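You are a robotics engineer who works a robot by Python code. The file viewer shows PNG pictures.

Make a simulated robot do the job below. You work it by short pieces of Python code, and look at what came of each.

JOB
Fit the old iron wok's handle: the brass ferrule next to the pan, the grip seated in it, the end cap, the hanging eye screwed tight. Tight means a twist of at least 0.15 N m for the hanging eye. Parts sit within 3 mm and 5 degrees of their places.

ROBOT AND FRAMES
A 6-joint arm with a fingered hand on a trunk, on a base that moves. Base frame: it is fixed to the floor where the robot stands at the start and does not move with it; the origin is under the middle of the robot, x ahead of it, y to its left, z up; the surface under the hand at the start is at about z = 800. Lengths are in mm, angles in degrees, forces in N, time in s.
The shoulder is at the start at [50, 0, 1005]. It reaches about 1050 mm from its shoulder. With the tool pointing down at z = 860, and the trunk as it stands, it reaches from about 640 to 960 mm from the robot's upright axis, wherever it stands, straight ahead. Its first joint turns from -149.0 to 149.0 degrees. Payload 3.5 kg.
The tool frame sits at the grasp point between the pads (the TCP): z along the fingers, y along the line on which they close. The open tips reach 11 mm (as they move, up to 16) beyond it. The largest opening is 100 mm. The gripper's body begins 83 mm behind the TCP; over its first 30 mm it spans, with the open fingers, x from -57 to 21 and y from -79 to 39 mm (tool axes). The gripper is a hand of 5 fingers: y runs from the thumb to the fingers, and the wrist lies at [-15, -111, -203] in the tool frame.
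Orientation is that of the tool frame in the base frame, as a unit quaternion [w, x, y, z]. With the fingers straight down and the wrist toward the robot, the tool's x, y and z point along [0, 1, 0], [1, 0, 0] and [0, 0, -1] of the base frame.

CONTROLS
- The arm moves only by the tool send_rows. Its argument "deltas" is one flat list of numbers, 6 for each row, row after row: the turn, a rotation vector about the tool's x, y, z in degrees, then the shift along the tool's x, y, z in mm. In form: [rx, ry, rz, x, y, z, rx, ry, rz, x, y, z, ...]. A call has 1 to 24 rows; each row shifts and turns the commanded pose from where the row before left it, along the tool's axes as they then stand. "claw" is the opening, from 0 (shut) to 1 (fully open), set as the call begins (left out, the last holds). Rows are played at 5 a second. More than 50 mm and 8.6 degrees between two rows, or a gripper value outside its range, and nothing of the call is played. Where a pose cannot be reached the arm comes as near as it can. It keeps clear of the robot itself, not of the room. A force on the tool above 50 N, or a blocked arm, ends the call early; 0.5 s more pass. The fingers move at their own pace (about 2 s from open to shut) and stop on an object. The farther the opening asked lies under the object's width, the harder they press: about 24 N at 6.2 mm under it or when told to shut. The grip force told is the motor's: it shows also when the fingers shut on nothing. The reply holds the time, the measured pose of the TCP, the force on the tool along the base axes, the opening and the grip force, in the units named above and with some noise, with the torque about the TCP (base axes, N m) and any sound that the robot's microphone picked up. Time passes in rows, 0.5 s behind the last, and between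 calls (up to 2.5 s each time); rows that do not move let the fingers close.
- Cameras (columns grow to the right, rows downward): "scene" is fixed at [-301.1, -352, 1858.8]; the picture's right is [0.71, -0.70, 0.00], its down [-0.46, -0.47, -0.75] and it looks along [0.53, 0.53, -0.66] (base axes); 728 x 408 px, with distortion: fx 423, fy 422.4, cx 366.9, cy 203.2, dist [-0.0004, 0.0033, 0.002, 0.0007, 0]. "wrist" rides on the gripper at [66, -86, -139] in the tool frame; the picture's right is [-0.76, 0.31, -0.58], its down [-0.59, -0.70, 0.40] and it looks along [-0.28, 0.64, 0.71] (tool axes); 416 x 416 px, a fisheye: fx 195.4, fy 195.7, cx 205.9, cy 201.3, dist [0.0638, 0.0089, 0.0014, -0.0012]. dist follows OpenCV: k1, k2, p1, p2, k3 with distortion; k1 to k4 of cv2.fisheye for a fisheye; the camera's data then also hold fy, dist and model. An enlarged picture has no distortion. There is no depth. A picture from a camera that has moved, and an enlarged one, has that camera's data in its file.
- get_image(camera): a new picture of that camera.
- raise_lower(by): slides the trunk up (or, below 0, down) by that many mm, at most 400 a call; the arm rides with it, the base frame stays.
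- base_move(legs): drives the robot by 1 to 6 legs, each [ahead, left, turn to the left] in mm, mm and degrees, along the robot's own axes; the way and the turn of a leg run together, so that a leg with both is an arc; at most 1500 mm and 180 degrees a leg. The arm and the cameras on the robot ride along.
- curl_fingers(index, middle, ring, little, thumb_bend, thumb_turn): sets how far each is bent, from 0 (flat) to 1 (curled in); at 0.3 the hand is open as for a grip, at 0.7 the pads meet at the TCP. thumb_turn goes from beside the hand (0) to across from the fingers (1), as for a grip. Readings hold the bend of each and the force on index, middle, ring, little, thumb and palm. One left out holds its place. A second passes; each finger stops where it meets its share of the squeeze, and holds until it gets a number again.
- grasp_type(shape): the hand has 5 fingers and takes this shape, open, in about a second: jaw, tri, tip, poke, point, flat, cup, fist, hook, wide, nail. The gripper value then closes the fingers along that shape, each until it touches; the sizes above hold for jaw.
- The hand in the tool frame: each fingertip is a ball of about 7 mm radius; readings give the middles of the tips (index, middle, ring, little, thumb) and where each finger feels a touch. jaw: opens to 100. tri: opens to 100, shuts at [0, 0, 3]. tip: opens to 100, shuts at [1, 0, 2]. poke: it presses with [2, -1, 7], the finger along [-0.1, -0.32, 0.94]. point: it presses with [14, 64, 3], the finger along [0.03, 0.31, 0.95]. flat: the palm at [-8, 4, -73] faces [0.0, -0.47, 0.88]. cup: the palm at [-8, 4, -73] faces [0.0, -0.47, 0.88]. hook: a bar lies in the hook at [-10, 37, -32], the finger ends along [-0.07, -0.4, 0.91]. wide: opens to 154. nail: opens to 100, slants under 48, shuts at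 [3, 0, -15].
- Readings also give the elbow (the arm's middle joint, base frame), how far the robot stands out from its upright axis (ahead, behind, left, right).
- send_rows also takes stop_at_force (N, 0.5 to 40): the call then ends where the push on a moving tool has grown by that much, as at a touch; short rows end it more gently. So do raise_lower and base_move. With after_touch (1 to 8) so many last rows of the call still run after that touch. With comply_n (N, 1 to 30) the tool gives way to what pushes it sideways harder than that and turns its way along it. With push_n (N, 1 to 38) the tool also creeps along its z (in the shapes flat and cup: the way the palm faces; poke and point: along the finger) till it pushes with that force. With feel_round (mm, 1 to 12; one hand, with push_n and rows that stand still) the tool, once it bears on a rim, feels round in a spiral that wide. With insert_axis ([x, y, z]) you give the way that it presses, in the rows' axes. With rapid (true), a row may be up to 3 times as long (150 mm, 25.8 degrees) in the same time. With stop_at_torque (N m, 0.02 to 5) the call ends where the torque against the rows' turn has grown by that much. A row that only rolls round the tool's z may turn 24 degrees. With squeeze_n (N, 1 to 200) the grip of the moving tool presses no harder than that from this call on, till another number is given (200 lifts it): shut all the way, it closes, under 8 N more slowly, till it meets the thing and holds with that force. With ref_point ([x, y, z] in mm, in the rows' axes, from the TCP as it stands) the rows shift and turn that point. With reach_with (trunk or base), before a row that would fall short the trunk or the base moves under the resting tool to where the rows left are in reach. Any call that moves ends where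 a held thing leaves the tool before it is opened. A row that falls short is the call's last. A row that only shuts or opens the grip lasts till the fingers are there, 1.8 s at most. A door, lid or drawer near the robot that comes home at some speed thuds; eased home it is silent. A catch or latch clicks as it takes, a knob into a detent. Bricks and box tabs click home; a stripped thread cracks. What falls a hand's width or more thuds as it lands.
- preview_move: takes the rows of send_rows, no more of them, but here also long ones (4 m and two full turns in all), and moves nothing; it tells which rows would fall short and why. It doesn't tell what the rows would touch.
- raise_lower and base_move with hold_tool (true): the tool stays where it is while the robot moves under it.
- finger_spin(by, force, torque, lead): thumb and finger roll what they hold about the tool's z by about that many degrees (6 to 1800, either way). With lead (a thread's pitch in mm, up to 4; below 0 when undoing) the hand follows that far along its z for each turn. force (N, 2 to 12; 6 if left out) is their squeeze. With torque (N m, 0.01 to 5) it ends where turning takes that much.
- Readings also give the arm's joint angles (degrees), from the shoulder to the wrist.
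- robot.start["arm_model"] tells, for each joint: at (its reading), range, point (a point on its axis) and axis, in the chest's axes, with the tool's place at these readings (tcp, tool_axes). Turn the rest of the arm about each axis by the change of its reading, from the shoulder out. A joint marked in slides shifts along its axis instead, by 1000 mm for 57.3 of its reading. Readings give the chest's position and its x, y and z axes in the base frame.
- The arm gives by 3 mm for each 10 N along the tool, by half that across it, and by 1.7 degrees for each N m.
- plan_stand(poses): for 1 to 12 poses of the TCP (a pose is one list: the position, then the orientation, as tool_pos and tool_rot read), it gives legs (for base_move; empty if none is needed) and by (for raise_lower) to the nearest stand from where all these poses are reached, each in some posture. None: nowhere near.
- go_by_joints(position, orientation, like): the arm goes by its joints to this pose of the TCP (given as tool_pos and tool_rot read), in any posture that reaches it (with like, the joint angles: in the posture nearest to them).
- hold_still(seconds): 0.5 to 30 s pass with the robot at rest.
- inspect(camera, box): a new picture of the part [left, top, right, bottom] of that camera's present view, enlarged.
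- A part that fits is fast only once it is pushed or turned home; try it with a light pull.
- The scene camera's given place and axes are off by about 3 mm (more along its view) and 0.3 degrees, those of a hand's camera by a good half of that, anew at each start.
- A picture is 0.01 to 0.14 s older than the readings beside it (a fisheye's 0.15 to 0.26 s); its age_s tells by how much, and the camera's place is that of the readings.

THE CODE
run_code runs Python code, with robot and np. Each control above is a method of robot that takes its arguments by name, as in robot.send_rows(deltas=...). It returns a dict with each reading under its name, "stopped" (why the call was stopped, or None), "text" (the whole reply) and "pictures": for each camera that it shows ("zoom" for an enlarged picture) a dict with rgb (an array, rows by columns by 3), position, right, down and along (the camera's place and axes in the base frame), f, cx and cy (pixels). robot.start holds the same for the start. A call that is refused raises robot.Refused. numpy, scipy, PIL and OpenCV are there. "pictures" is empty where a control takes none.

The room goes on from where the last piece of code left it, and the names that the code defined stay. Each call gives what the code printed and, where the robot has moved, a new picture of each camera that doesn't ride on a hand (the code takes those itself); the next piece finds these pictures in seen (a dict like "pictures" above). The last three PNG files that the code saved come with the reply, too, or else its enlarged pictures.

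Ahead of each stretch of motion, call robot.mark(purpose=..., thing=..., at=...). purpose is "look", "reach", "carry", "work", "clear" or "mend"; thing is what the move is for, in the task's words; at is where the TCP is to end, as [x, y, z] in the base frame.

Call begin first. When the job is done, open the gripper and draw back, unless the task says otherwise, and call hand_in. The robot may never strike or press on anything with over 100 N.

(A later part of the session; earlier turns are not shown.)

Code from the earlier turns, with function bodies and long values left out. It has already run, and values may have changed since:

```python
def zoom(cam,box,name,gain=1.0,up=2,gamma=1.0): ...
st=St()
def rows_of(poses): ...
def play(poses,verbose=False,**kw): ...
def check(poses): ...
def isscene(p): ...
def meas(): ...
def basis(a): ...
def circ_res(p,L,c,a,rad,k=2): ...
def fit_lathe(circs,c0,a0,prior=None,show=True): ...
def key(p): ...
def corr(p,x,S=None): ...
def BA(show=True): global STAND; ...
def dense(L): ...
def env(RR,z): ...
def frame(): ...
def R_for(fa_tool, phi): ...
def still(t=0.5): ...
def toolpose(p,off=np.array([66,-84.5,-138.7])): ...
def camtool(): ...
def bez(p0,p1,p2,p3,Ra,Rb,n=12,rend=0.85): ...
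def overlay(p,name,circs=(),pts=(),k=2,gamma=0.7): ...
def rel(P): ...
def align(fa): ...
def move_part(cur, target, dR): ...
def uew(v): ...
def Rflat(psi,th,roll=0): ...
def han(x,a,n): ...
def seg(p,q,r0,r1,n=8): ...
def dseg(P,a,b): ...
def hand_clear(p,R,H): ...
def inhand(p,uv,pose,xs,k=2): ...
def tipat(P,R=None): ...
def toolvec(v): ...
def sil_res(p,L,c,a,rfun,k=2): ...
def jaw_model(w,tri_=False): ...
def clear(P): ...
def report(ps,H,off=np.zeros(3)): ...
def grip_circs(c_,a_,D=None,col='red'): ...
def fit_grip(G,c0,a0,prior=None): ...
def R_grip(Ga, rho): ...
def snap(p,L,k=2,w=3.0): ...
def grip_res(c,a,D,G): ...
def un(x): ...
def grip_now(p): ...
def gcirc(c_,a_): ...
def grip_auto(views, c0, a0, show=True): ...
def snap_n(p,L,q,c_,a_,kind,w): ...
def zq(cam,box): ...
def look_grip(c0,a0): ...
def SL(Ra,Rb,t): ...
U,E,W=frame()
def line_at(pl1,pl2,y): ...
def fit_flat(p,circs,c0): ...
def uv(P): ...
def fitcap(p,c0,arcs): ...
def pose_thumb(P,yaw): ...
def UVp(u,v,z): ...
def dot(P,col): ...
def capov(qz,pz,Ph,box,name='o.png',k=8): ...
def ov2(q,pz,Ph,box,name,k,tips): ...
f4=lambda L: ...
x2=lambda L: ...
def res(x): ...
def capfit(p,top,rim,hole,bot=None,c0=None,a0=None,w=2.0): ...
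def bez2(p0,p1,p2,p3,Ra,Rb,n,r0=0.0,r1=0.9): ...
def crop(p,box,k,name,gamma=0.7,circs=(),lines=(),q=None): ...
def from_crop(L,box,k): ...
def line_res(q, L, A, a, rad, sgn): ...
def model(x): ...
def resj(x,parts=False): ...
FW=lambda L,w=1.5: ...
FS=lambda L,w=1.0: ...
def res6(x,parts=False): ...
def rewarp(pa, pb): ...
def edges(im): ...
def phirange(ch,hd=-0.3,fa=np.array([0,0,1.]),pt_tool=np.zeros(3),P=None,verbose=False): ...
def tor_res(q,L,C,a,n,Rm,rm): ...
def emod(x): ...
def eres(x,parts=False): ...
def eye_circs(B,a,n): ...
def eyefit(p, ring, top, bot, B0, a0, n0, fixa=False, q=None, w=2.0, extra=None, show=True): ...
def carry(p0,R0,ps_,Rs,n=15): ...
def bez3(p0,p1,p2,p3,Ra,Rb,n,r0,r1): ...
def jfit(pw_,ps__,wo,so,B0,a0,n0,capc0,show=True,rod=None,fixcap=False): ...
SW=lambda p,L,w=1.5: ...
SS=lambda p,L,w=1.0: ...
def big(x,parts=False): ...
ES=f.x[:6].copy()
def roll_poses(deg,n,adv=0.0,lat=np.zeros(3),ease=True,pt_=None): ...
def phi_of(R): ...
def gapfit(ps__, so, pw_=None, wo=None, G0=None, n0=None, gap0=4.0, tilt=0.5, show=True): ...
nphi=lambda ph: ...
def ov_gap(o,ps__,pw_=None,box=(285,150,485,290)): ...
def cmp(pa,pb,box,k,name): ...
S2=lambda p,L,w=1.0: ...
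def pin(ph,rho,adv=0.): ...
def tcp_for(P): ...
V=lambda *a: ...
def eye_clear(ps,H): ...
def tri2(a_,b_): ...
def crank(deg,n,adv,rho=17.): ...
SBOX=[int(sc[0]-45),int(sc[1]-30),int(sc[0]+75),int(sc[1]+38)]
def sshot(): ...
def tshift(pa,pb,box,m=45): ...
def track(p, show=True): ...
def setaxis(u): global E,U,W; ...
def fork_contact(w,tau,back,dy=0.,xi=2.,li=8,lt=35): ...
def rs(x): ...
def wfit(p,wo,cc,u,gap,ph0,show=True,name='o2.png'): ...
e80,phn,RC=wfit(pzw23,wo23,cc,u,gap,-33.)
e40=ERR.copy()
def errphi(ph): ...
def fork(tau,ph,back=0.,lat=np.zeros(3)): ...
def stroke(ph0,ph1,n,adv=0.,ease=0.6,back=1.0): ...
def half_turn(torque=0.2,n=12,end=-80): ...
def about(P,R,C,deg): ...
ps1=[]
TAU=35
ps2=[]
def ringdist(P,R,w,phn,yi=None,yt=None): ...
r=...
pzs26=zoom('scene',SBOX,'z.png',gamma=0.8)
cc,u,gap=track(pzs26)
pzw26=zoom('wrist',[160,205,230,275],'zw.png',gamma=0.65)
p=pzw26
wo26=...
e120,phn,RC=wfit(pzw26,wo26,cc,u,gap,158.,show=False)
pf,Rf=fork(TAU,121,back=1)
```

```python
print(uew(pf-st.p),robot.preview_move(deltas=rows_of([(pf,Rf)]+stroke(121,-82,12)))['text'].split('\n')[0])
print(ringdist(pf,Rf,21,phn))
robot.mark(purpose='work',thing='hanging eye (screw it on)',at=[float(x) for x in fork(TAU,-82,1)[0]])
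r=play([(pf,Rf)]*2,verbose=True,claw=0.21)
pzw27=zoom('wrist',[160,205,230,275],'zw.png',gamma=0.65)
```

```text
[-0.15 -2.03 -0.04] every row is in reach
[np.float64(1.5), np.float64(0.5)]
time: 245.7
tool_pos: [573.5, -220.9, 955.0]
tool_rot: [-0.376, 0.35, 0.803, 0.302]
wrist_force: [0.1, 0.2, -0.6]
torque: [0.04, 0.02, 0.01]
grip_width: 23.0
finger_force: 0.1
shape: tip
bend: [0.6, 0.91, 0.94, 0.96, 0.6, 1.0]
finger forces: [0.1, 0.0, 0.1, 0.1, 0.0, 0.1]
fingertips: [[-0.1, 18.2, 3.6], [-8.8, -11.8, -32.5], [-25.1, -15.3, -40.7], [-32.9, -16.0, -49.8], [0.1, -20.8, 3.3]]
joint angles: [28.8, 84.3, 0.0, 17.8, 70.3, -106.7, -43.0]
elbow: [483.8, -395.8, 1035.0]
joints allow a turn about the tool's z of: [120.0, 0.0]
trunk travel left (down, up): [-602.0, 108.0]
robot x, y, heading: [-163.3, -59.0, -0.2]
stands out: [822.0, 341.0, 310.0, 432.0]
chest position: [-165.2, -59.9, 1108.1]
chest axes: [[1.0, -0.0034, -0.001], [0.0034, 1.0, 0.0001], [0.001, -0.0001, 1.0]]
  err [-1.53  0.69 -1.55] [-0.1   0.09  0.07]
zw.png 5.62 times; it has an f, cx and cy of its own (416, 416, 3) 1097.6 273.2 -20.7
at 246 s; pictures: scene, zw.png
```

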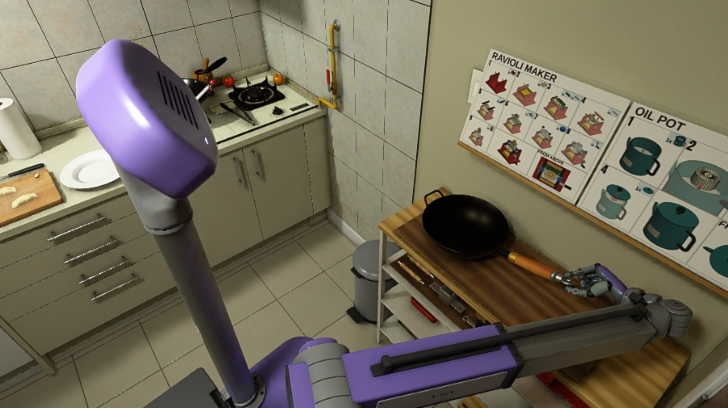

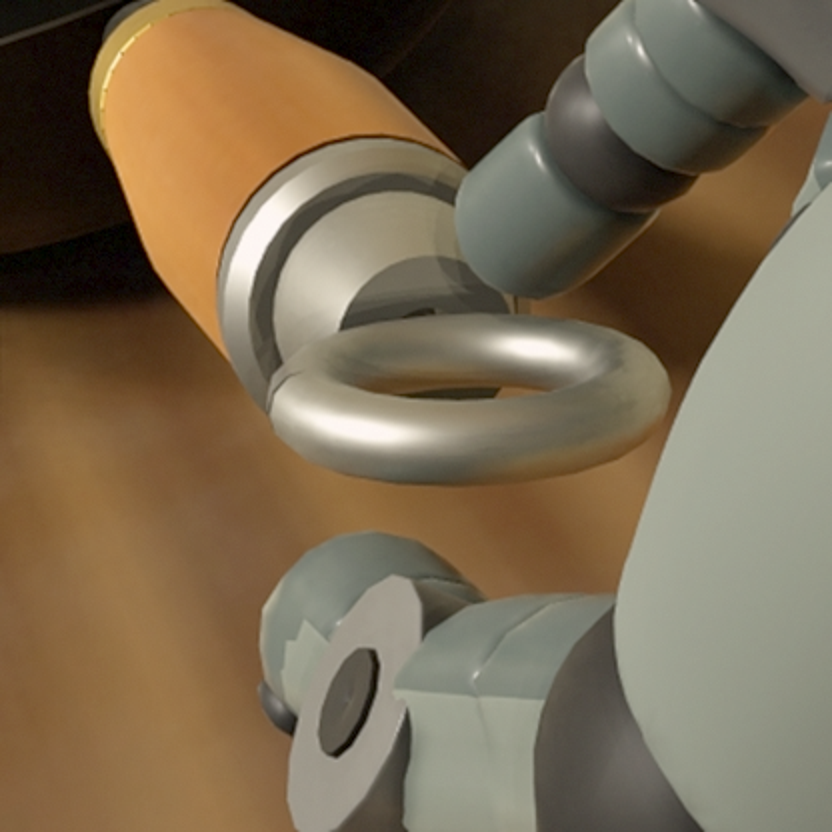

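```python
ps=stroke(121,-80,24,adv=0.5,ease=0.04)
R_=np.array(rows_of(ps)).reshape(-1,6);print(np.linalg.norm(R_[:,:3],axis=1).max())
r=play(ps,stop_at_torque=0.2);print(r.get('touch'),r['fingertips'][0],r['fingertips'][4],uew(np.array(r['wrist_force'])),uew(np.array(r['torque'])))
pzs28=zoom('scene',SBOX,'z.png',gamma=0.8);cc,u,gap=track(pzs28)
pzw28=zoom('wrist',[160,205,230,275],'zw.png',gamma=0.65)
```

```text
8.541336805555574
t 251.5 stop None pos [570.8, -218.6, 953.2] F [0.0, -1.1, 1.1] T [-0.06, -0.01, 0.05] w 14.3 ff [1.1, 0.0, 0.0, 0.1, 1.9, 0.0] q [30.2, 84.5, 0.0, 14.5, 67.8, -111.2, 157.1]
  err [-0.29  0.92 -1.57] [0.11 0.24 0.22]
[[-1.9, 9.3, 5.7], None, None, None, [4.2, -14.0, -3.8]] [1.2, 13.5, 3.1] [-0.8, -15.5, 3.1] [-1.38  0.15  0.71] [-0.03 -0.06  0.04]
z.png 5.99 times; it has an f, cx and cy of its own (409, 728, 3) 2534.0 -898.0 -248.2
match 0.99 cap shift (U,E,W) [  0.22 -15.79   0.33] gap 3.45 rms 0.58
zw.png 5.62 times; it has an f, cx and cy of its own (416, 416, 3) 1097.6 273.2 -20.7
at 252 s; pictures: scene, z.png, zw.png
```

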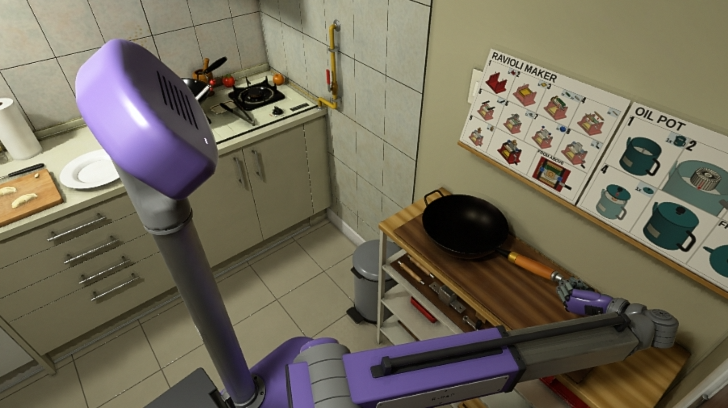

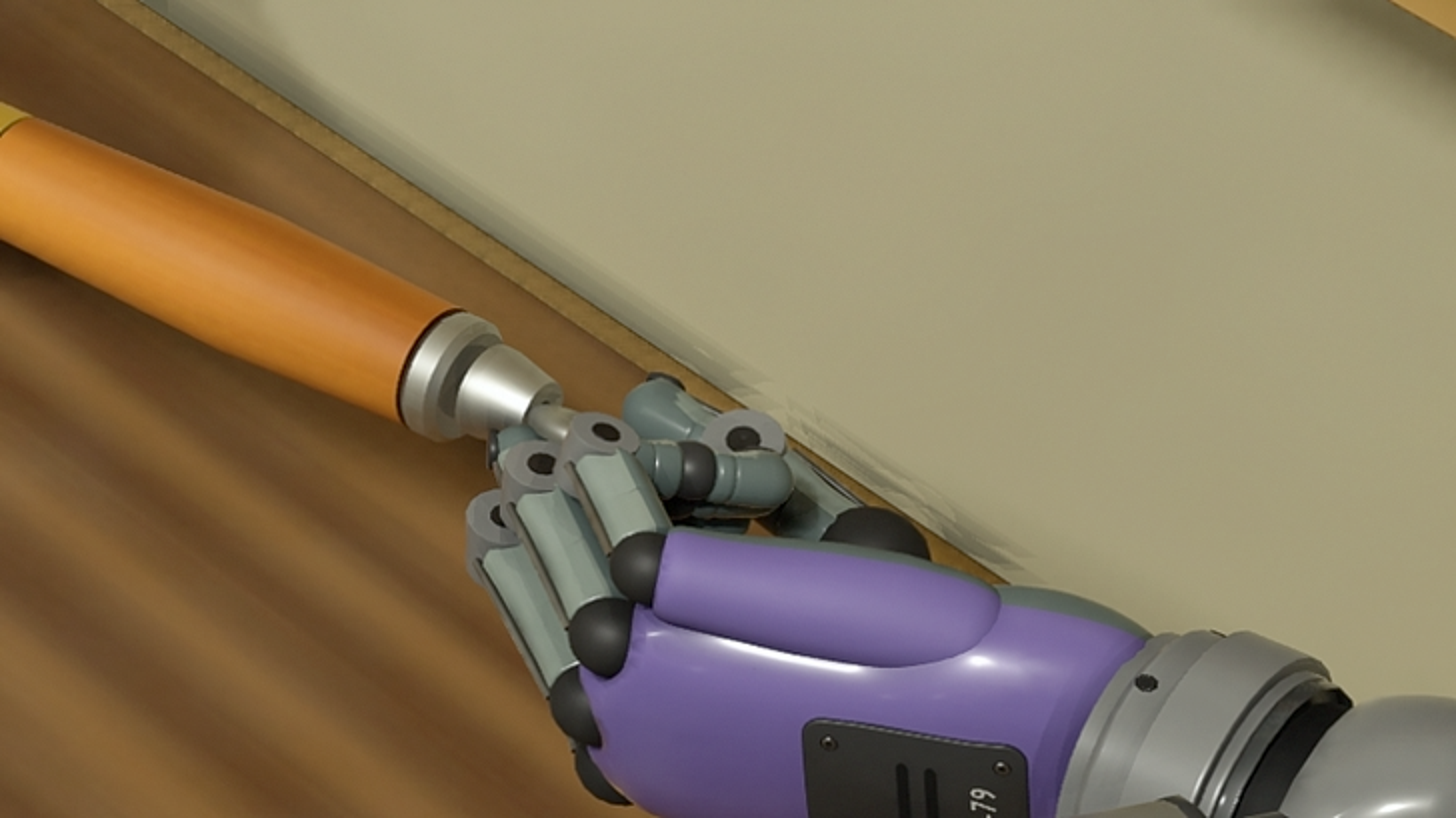

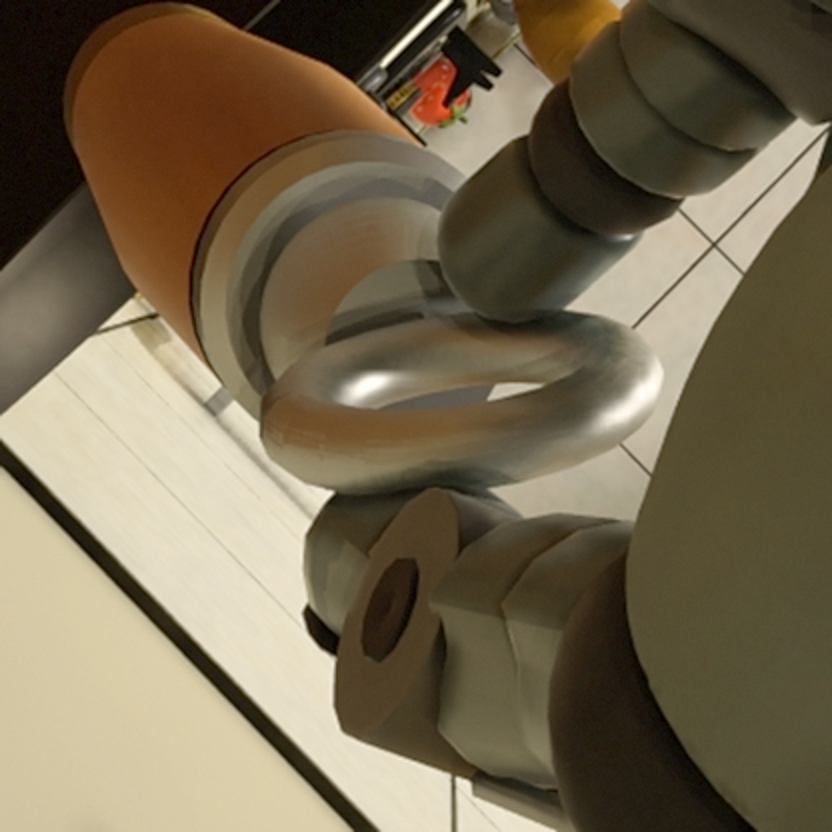

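```python
p=pzw28
wo28=dict(ring=SW(p,[(260,425),(270,392),(300,365),(350,342),(410,322),(580,312),(630,330),(662,372),(650,412),(605,448),(540,475),(330,490),(285,468),(380,408),(450,408),(510,396),(500,383)]),
 top=SW(p,[(328,325),(345,290),(378,267),(420,260)]),bot=SW(p,[(261,320),(271,268),(300,227),(345,202),(400,197)]),
 cbot=SW(p,[(198,285),(209,230),(242,180),(297,143),(362,134),(209,350)]))
setaxis(u)
e80,phn,RC=wfit(pzw28,wo28,cc,u,gap,-35.,show=False)
ETAB={-80:e80,40:(e40+0.5*(e80+e120))/2,120:e120}
print({k:uew(v).round(2) for k,v in ETAB.items()})
def roll_back(ph0,ph1,n=11):
    ps=stroke(ph0,ph1,n,ease=0.7);dP=st.p-fork(TAU,ph0,1)[0]
    ps=[(P+w_*dP,R) for (P,R),w_ in zip(ps,[0.6,0.25]+[0]*(n-2))]
    robot.mark(purpose='work',thing='hanging eye (roll the open hand back for the next half turn)',at=[float(x) for x in ps[-1][0]])
    return play(ps,claw=0.43,rapid=True)
ph_s=phn+90+35+22;print(ph_s)
r=roll_back(-80,ph_s)
robot.mark(purpose='work',thing='hanging eye (screw it on)',at=[float(x) for x in fork(TAU,-80,1)[0]])
r=robot.curl_fingers(index=0.61,thumb_bend=0.60);st.r=r;print(r['text'])
pzs29=zoom('scene',SBOX,'z.png',gamma=0.8);cc,u,gap=track(pzs29)
pzw29=zoom('wrist',[160,205,230,275],'zw.png',gamma=0.65)
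```

```text
rms 1.10 ring normal phi -34.8 real-cmd [-2.82 -1.44  0.8 ] ring centre in tool [ 1.84 -0.14  4.6 ]
{-80: array([-2.82, -1.44,  0.8 ]), 40: array([-0.97, -1.47, -0.59]), 120: array([-0.28, -0.36, -1.8 ])}
112.1924483237208
t 254.2 stop None pos [575.2, -222.4, 954.0] F [0.0, 0.1, -0.3] T [-0.01, -0.03, -0.03] w 36.2 ff [0.0, 0.0, 0.1, 0.0, 0.1, 0.0] q [28.9, 83.9, 0.0, 18.0, 70.1, -106.7, -34.7]
  err [-0.5  -0.7  -1.83] [0.11 0.08 0.34]
time: 255.4
tool_pos: [575.2, -222.3, 954.1]
tool_rot: [-0.433, 0.383, 0.761, 0.294]
wrist_force: [0.3, 1.2, -0.4]
mean force: [0.08, -0.18, 0.1]
torque: [0.04, -0.01, 0.01]
grip_width: 27.0
finger_force: 0.0
shape: fingers
bend: [0.58, 0.91, 0.94, 0.96, 0.61, 1.0]
finger forces: [0.1, 0.0, 0.0, 0.1, 0.0, 0.1]
fingertips: [[6.0, 21.2, 4.2], [-7.8, -11.4, -32.6], [-24.3, -15.6, -41.3], [-33.2, -15.2, -49.6], [1.4, -20.6, 3.3]]
joint angles: [28.9, 83.8, 0.0, 18.0, 70.1, -106.7, -34.5]
elbow: [488.4, -396.3, 1031.2]
trunk travel left (down, up): [-602.0, 108.0]
robot x, y, heading: [-163.3, -59.0, -0.2]
stands out: [822.0, 341.0, 310.0, 434.0]
chest position: [-165.2, -59.9, 1108.1]
chest axes: [[1.0, -0.0034, -0.001], [0.0034, 1.0, 0.0001], [0.001, -0.0001, 1.0]]
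z.png 5.99 times; it has an f, cx and cy of its own (409, 728, 3) 2534.0 -898.0 -248.2
match 0.99 cap shift (U,E,W) [  0.57 -15.19   0.44] gap 3.45 rms 0.22
zw.png 5.62 times; it has an f, cx and cy of its own (416, 416, 3) 1097.6 273.2 -20.7
at 255 s; pictures: scene, z.png, zw.png
```

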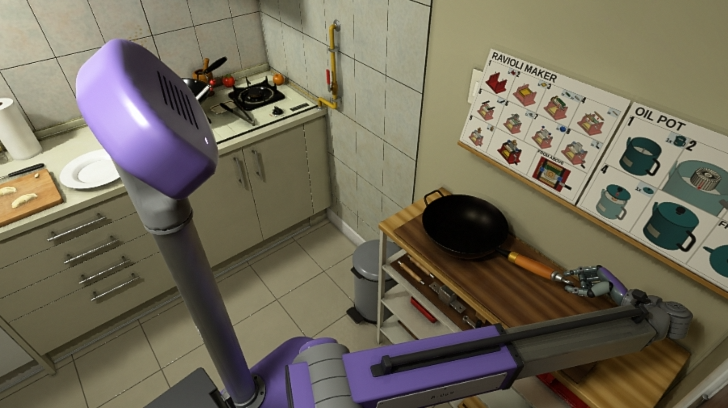

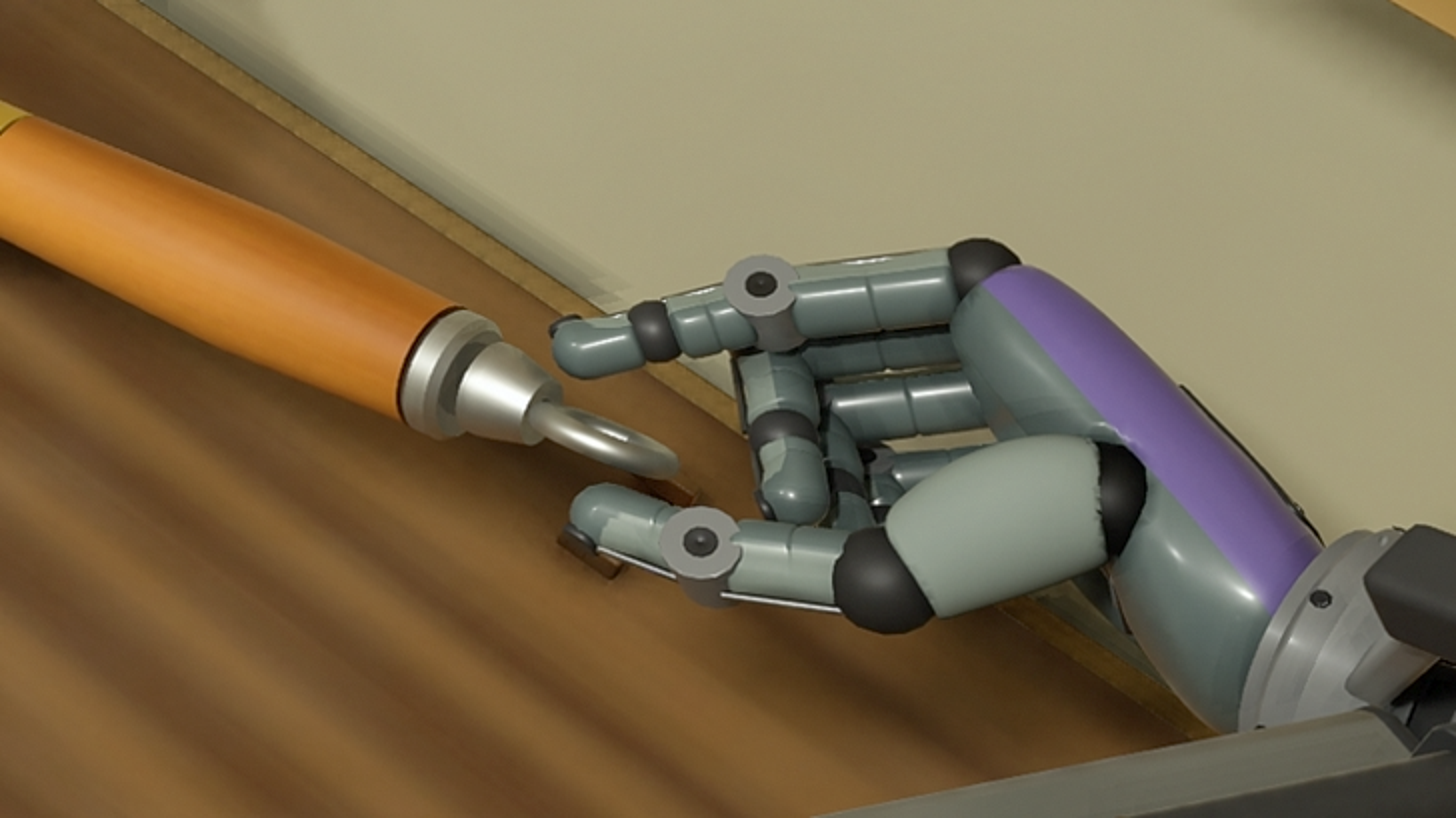

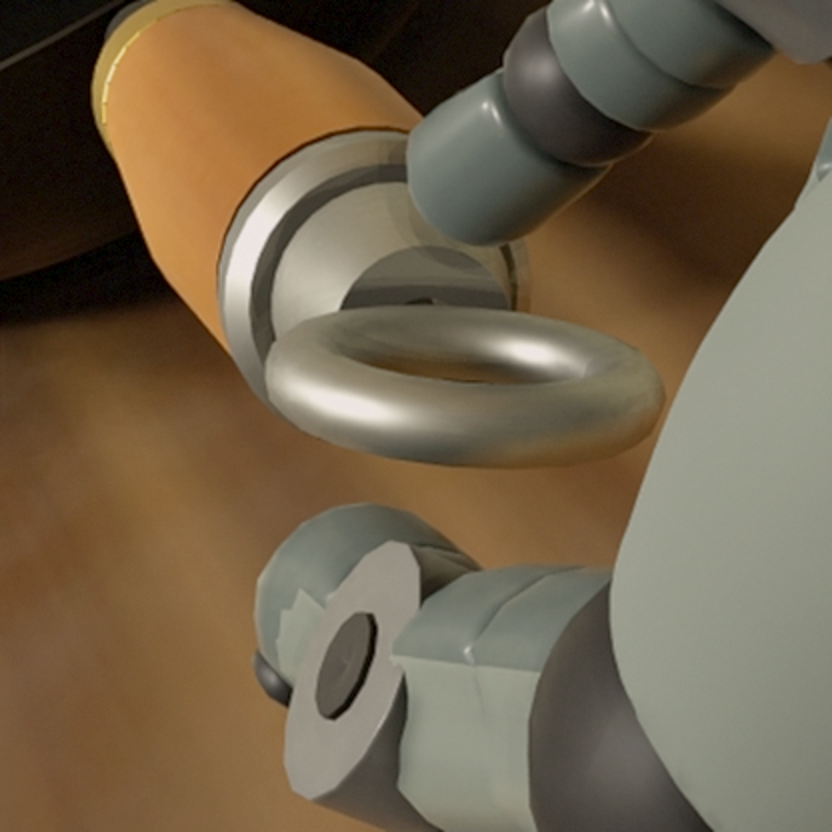

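```python
r=robot.curl_fingers(index=0.655,thumb_bend=0.615);st.r=r;print(r['fingertips'][0],r['fingertips'][4],r['finger forces'],r['bend'])
Mtool=np.array([4.8,-0.8,3.2])
setaxis(u);RC=cc+1.15*W-(gap+0.3+ES[3])*u
def half_turn(ph0,ph1=-84,n=24,torque=0.2,lat=0.):
    ps=stroke(ph0,ph1,n,adv=0.5,ease=0.08);dP=st.p-fork(TAU,ph0,1)[0]
    ps=[(P+w_*dP+lat*E*min(1,i/(n*0.7)),R) for i,((P,R),w_) in enumerate(zip(ps,[0.4]+[0]*(n-1)))]
    robot.mark(purpose='work',thing='hanging eye (screw it on)',at=[float(x) for x in ps[-1][0]])
    r=play(ps,stop_at_torque=torque)
    print('  touch',r.get('touch'),r['fingertips'][0],r['fingertips'][4],'F',uew(np.array(r['wrist_force'])),'T',uew(np.array(r['torque'])));return r
print(robot.preview_move(deltas=rows_of(stroke(ph_s,-84,12)))['text'].split('\n')[0])
r=half_turn(ph_s)
pzs30=zoom('scene',SBOX,'z.png',gamma=0.8);cc,u,gap=track(pzs30)
pzw30=zoom('wrist',[160,205,230,275],'zw.png',gamma=0.65)
```

```text
[5.9, 10.4, 2.8] [0.8, -19.3, 3.5] [0.0, 0.0, 0.1, 0.1, 0.0, 0.0] [0.67, 0.91, 0.94, 0.96, 0.62, 1.0]
every row is in reach
t 261.8 stop None pos [571.5, -218.9, 955.9] F [-0.5, -0.7, -0.3] T [-0.06, 0.01, 0.0] w 16.4 ff [1.8, 0.0, 0.0, 0.1, 1.6, 0.0] q [29.9, 84.8, 0.0, 14.6, 68.1, -111.6, 161.5]
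  err [-0.6  -1.6  -1.56] [0.12 0.29 0.22]
  touch [[2.0, 9.5, 4.6], None, None, None, [4.7, -15.6, 0.4]] [6.1, 12.8, 2.9] [-0.1, -18.0, 2.0] F [-0.63 -0.4  -0.52] T [ 0.   -0.06  0.  ]
z.png 5.99 times; it has an f, cx and cy of its own (409, 728, 3) 2534.0 -898.0 -248.2
match 0.99 cap shift (U,E,W) [  0.52 -14.37   0.42] gap 2.95 rms 0.50
zw.png 5.62 times; it has an f, cx and cy of its own (416, 416, 3) 1097.6 273.2 -20.7
at 262 s; pictures: scene, z.png, zw.png
```

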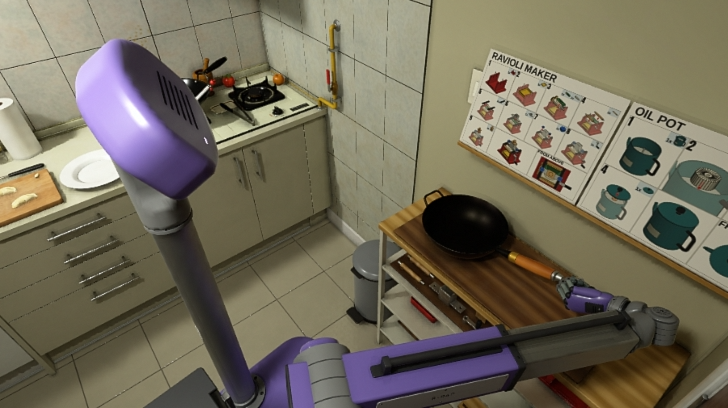

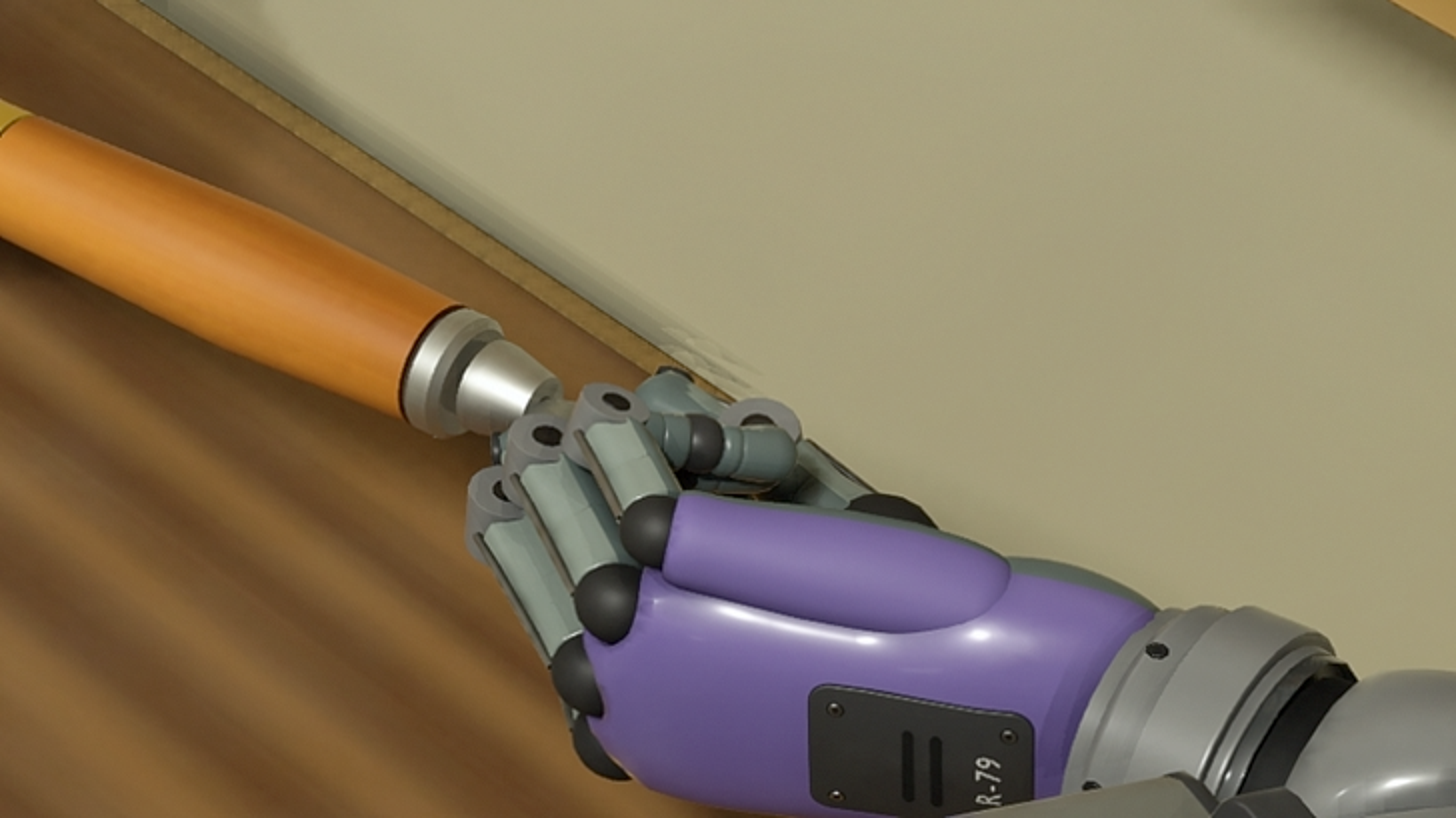

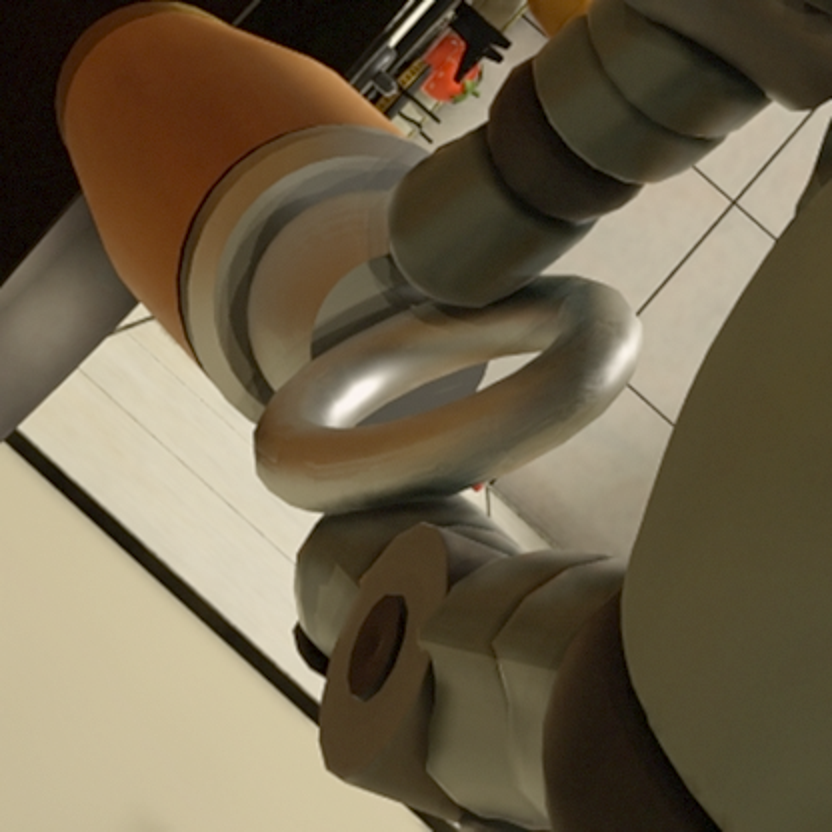

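```python
def half_turn(ph0,ph1=-84,n=24,torque=0.2,lat=0.):
    ps=stroke(ph0,ph1,n,adv=0.5,ease=0.04);dP=st.p-fork(TAU,ph0,1)[0]
    ps=[(P+w_*dP+lat*E*min(1,i/(n*0.7)),R) for i,((P,R),w_) in enumerate(zip(ps,[0.4]+[0]*(n-1)))]
    r=play(ps,stop_at_torque=torque)
    print('  touch',r.get('touch'),r['fingertips'][0],r['fingertips'][4],'F',uew(np.array(r['wrist_force'])),'T',uew(np.array(r['torque'])));return r
def update(p=None):
    global cc,u,gap,RC
    p=sshot() if p is None else p
    cc,u,gap=track(p);setaxis(u);RC=cc+1.15*W-(gap+0.3+ES[3])*u;return p
def cycle(lat=0.5):
    update();r=roll_back(-84,116)
    if r['stopped']: return False
    g0,c0_=gap,cc.copy();update()
    if np.linalg.norm(cc-c0_)>2: print('moved on the way back');return False
    robot.mark(purpose='work',thing='hanging eye (screw it on)',at=[float(x) for x in fork(TAU,-84,1)[0]])
    r=robot.curl_fingers(index=0.645,thumb_bend=0.615);st.r=r;print('  set',r['fingertips'][0],r['fingertips'][4],r['finger forces'])
    if max(r['finger forces'])>1.5 or r['fingertips'][0][1]-r['fingertips'][4][1]>39.5: print('fingers');return False
    r=half_turn(116,lat=lat);c0_=cc.copy();update()
    return (not r['stopped']) and max(r['finger forces'])<3.5 and np.linalg.norm(cc-c0_)<3 and g0-gap>0.3
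for k in range(4):
    print('--- cycle',k);ok=cycle()
    if not ok: break
pzs31=zoom('scene',SBOX,'z.png',gamma=0.8)
pzw31=zoom('wrist',[160,205,230,275],'zw.png',gamma=0.65)
```

```text
--- cycle 0
match 0.99 cap shift (U,E,W) [  0.52 -14.4    0.42] gap 2.95 rms 0.51
t 264.3 stop None pos [579.0, -221.5, 952.5] F [-0.5, -0.8, 0.2] T [-0.01, 0.01, -0.01] w 42.5 ff [0.2, 0.0, 0.0, 0.1, 0.0, 0.1] q [28.7, 83.9, 0.0, 18.2, 70.1, -106.6, -38.7]
  err [ 0.35  0.73 -0.79] [0.12 0.06 0.15]
match 0.99 cap shift (U,E,W) [  0.5  -14.38   0.42] gap 2.95 rms 0.22
  set [6.6, 15.1, 3.5] [1.2, -18.7, 3.6] [0.1, 0.0, 0.0, 0.1, 0.0, 0.0]
t 270.9 stop None pos [574.2, -216.5, 955.6] F [-1.0, 0.6, 0.9] T [-0.02, -0.04, -0.01] w 17.4 ff [2.0, 0.1, 0.0, 0.0, 2.2, 0.0] q [29.8, 84.8, 0.0, 14.7, 68.0, -111.5, 161.2]
  err [ 0.67  0.55 -1.7 ] [-0.05  0.1   0.4 ]
  touch [[3.3, 10.2, 5.4], None, None, None, [5.1, -16.9, -0.3]] [6.6, 12.8, 3.0] [0.0, -18.1, 2.1] F [ 0.16 -1.07  1.  ] T [-0.04 -0.01 -0.02]
match 0.99 cap shift (U,E,W) [  0.02 -12.78   0.26] gap 2.50 rms 0.49
--- cycle 1
match 0.99 cap shift (U,E,W) [ -0.   -12.82   0.25] gap 2.50 rms 0.49
t 273.4 stop None pos [579.7, -222.5, 952.5] F [0.3, -0.1, 0.9] T [-0.01, -0.01, 0.05] w 36.3 ff [0.0, 0.1, 0.0, 0.0, 0.1, 0.1] q [28.6, 83.9, 0.0, 18.4, 70.0, -106.9, -38.6]
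  err [-0.69 -0.01 -0.65] [0.13 0.17 0.35]
match 0.99 cap shift (U,E,W) [  0.32 -12.23   0.36] gap 2.50 rms 0.19
  set [5.2, 13.8, 4.1] [1.2, -20.6, 2.9] [0.3, 0.1, 0.1, 0.1, 0.0, 0.0]
t 279.9 stop None pos [576.1, -216.5, 955.8] F [0.2, -0.1, 0.0] T [-0.05, -0.02, 0.03] w 15.6 ff [2.2, 0.0, 0.1, 0.0, 2.6, 0.0] q [29.6, 84.8, 0.0, 14.8, 67.9, -111.5, 161.4]
  err [ 0.19  0.56 -1.37] [-0.26  0.34 -0.1 ]
  touch [[2.3, 8.9, 5.1], None, None, None, [5.9, -17.2, -4.2]] [5.2, 13.6, 3.2] [0.4, -17.0, 2.4] F [-0.07  0.21 -0.02] T [-0.03 -0.05  0.02]
match 0.99 cap shift (U,E,W) [ -1.05 -10.42  -0.09] gap 1.95 rms 0.43
--- cycle 2
match 0.99 cap shift (U,E,W) [ -1.04 -10.43  -0.09] gap 1.95 rms 0.43
t 282.4 stop None pos [582.3, -223.3, 951.6] F [-0.5, 0.0, -0.2] T [-0.06, -0.02, -0.04] w 35.1 ff [0.0, 0.0, 0.0, 0.1, 0.0, 0.0] q [28.5, 83.9, 0.0, 18.6, 69.9, -107.0, -38.9]
  err [-0.69 -0.02 -1.38] [-0.06 -0.17  0.22]
match 0.99 cap shift (U,E,W) [ 0.05 -9.03  0.27] gap 1.95 rms 0.27
  set [6.1, 13.9, 3.0] [2.3, -19.7, 2.5] [0.1, 0.0, 0.1, 0.0, 0.1, 0.0]
t 289.0 stop None pos [578.4, -216.4, 954.8] F [1.0, -0.1, 0.5] T [-0.03, -0.01, -0.01] w 19.2 ff [0.2, 0.0, 0.0, 0.1, 1.1, 0.1] q [29.4, 84.8, 0.0, 15.1, 67.9, -112.1, 161.1]
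  err [-1.02  0.77 -2.2 ] [-0.    0.26  0.25]
  touch [None, None, None, None, [5.4, -18.6, -3.0]] [4.6, 16.3, 4.0] [0.1, -18.5, 3.6] F [-0.14  1.    0.48] T [-0.01 -0.03 -0.01]
match 0.99 cap shift (U,E,W) [-2.02 -8.26 -0.4 ] gap 1.50 rms 0.30
--- cycle 3
match 0.99 cap shift (U,E,W) [-2.   -8.23 -0.4 ] gap 1.50 rms 0.28
t 291.8 stop None pos [585.4, -222.1, 951.1] F [-1.6, -0.4, -0.3] T [0.0, 0.0, 0.01] w 42.6 ff [0.0, 0.0, 0.1, 0.0, 0.0, 0.1] q [28.3, 83.8, 0.0, 18.7, 70.0, -107.1, -38.8]
  err [ 0.04  1.95 -1.74] [ 0.11  0.02 -0.05]
match 0.99 cap shift (U,E,W) [-0.13 -5.53  0.21] gap 1.50 rms 0.21
moved on the way back
z.png 5.99 times; it has an f, cx and cy of its own (409, 728, 3) 2534.0 -898.0 -248.2
zw.png 5.62 times; it has an f, cx and cy of its own (416, 416, 3) 1097.6 273.2 -20.7
at 292 s; pictures: scene, z.png, zw.png
```

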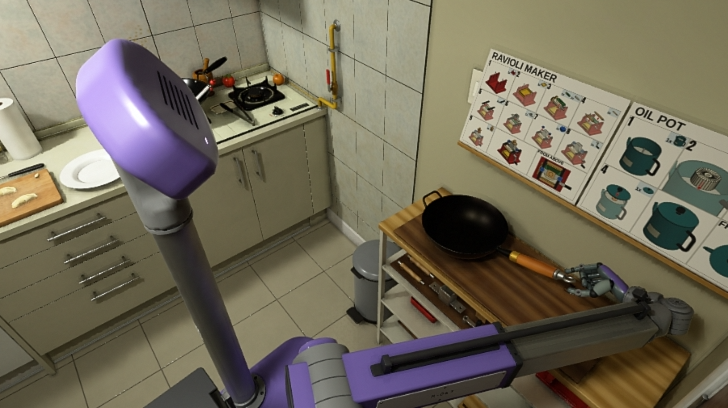

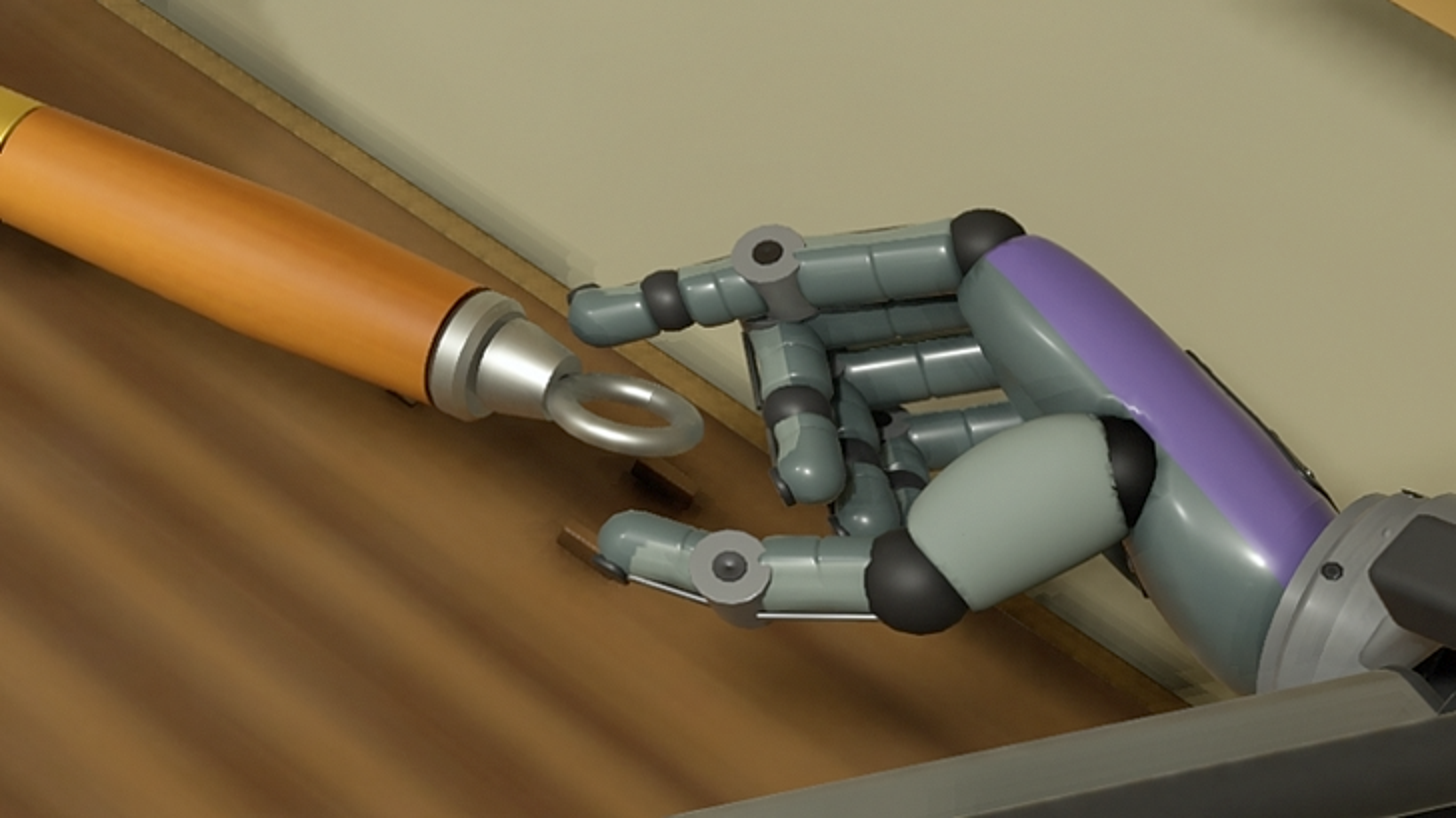

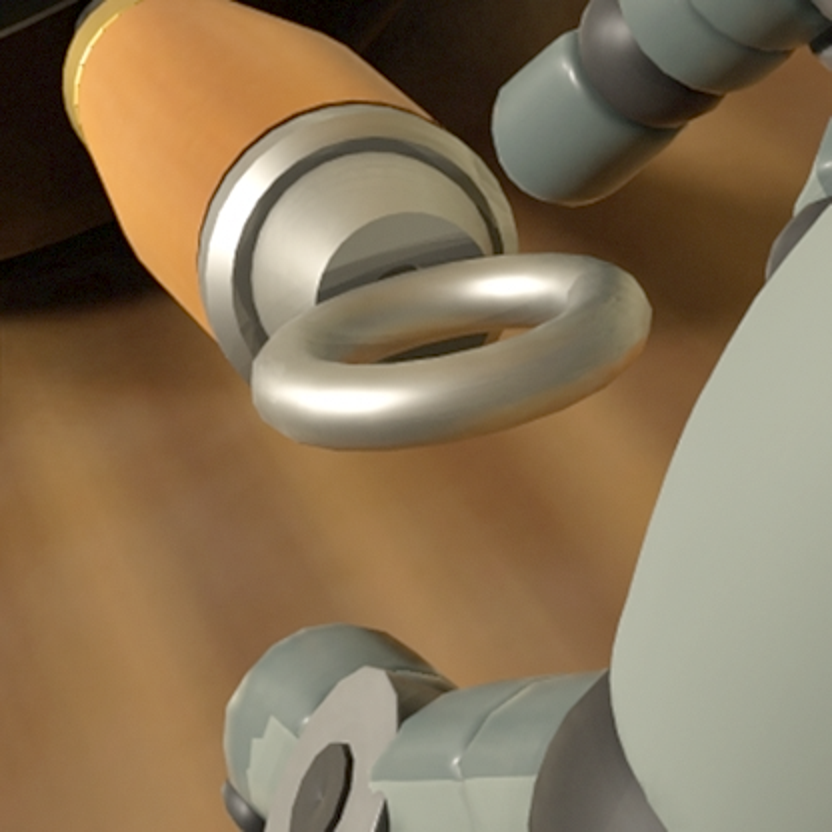

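```python
p=pzw31
wo31=dict(ring=SW(p,[(251,385),(262,348),(295,320),(350,292),(420,268),(500,254),(570,255),(622,272),(652,315),(640,355),(595,393),(530,420),(450,441),(370,450),(300,443),(265,420),(345,363),(430,360),(500,342)]),
 top=SW(p,[(318,285),(335,245),(368,220),(410,212),(450,224),(478,248)]),bot=SW(p,[(250,275),(260,228),(290,185),(335,158),(390,153),(435,172),(475,212)]),
 cbot=SW(p,[(202,258),(212,203),(245,153),(297,117),(362,106),(215,325)]))
update(pzs31)
e116,phn,RC=wfit(pzw31,wo31,cc,u,gap,165.,show=False)
print({k:uew(v).round(2) for k,v in ETAB.items()})
p=pzw30
wo30=dict(ring=SW(p,[(254,455),(262,415),(295,380),(345,343),(400,312),(540,277),(590,279),(628,300),(642,335),(630,378),(590,415),(530,460),(300,509),(268,490),(345,428),(420,415),(490,388)]),
 top=SW(p,[(311,335),(325,295),(355,266)]),bot=SW(p,[(247,310),(257,260),(285,220),(330,194),(256,360)]),
 cbot=SW(p,[(184,280),(195,225),(228,175),(283,138),(348,128),(195,345)]))
c30,u30,g30=track(pzs30);keep=(U.copy(),st.p.copy());setaxis(u30)
_=wfit(pzw30,wo30,c30,u30,g30,-28.,show=False);setaxis(keep[0])
```

```text
match 0.99 cap shift (U,E,W) [-0.13 -5.5   0.21] gap 1.50 rms 0.21
rms 1.31 ring normal phi 164.7 real-cmd [ 2.94  0.3  -3.08] ring centre in tool [5.61 1.34 1.33]
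{-80: array([-2.77, -1.52,  0.81]), 40: array([-0.92, -1.5 , -0.57]), 120: array([-0.27, -0.39, -1.79])}
match 0.99 cap shift (U,E,W) [  0.52 -14.37   0.42] gap 2.95 rms 0.50
rms 1.12 ring normal phi -26.6 real-cmd [  0.61 -14.72   5.34] ring centre in tool [ 3.44 -0.59  4.02]
at 292 s; pictures: none, as the robot has not moved
```

```python
Mtool=np.array([3.9,-0.8,3.2])
ETAB={-80:-2.2*U-1.3*E+0.3*W,40:-0.5*U-1.2*E-1.0*W,120:1.5*U+0.1*E-2.6*W}
pf,Rf=fork(TAU,120,1);print(uew(pf-st.p),robot.preview_move(deltas=rows_of([(pf,Rf)]+stroke(120,-84,12)))['text'].split('\n')[0])
robot.mark(purpose='work',thing='hanging eye (screw it on)',at=[float(x) for x in fork(TAU,-84,1)[0]])
r=play([(pf,Rf)])
r=robot.curl_fingers(index=0.645,thumb_bend=0.615);st.r=r;print('  set',r['fingertips'][0],r['fingertips'][4],r['finger forces'])
def half_turn(ph0,ph1=-84,n=24,torque=0.2,lat=0.):
    ps=stroke(ph0,ph1,n,adv=0.5,ease=0.02)
    ps=[(P+lat*E*min(1,i/(n*0.7)),R) for i,(P,R) in enumerate(ps)]
    r=play(ps,stop_at_torque=torque)
    print('  touch',r.get('touch'),r['fingertips'][0],r['fingertips'][4],'F',uew(np.array(r['wrist_force'])),'T',uew(np.array(r['torque'])));return r
r=half_turn(120,-83)
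pzs32=zoom('scene',SBOX,'z.png',gamma=0.8);track(pzs32)
pzw32=zoom('wrist',[160,205,230,275],'zw.png',gamma=0.65)
```

```text
[0.15 2.19 2.59] every row is in reach
t 292.4 stop None pos [588.2, -221.4, 952.8] F [-0.2, -0.3, 0.8] T [0.0, 0.03, 0.03] w 42.6 ff [0.0, 0.0, 0.1, 0.1, 0.1, 0.0] q [28.1, 84.2, 0.0, 18.9, 70.0, -107.5, -42.5]
  err [ 0.56  1.95 -2.46] [-0.02  0.07 -0.09]
  set [6.6, 19.0, 3.8] [1.9, -19.3, 2.6] [0.0, 0.0, 0.1, 0.1, 0.1, 0.0]
t 298.9 stop None pos [581.8, -216.3, 954.1] F [0.5, -0.2, 1.0] T [-0.02, -0.04, 0.03] w 17.3 ff [0.1, 0.0, 0.0, 0.0, 0.8, 0.0] q [29.3, 84.7, 0.0, 15.4, 67.8, -112.4, 159.8]
  err [-0.74  1.62 -2.52] [-0.05  0.01  0.11]
  touch [None, None, None, None, [8.5, -24.6, -3.0]] [5.9, 13.9, 3.6] [1.4, -17.3, 0.2] F [-0.45  0.52  0.91] T [-0.05 -0.02  0.02]
z.png 5.99 times; it has an f, cx and cy of its own (409, 728, 3) 2534.0 -898.0 -248.2
match 0.99 cap shift (U,E,W) [-5.42  0.9  -1.51] gap 1.05 rms 0.51
zw.png 5.62 times; it has an f, cx and cy of its own (416, 416, 3) 1097.6 273.2 -20.7
at 299 s; pictures: scene, z.png, zw.png
```

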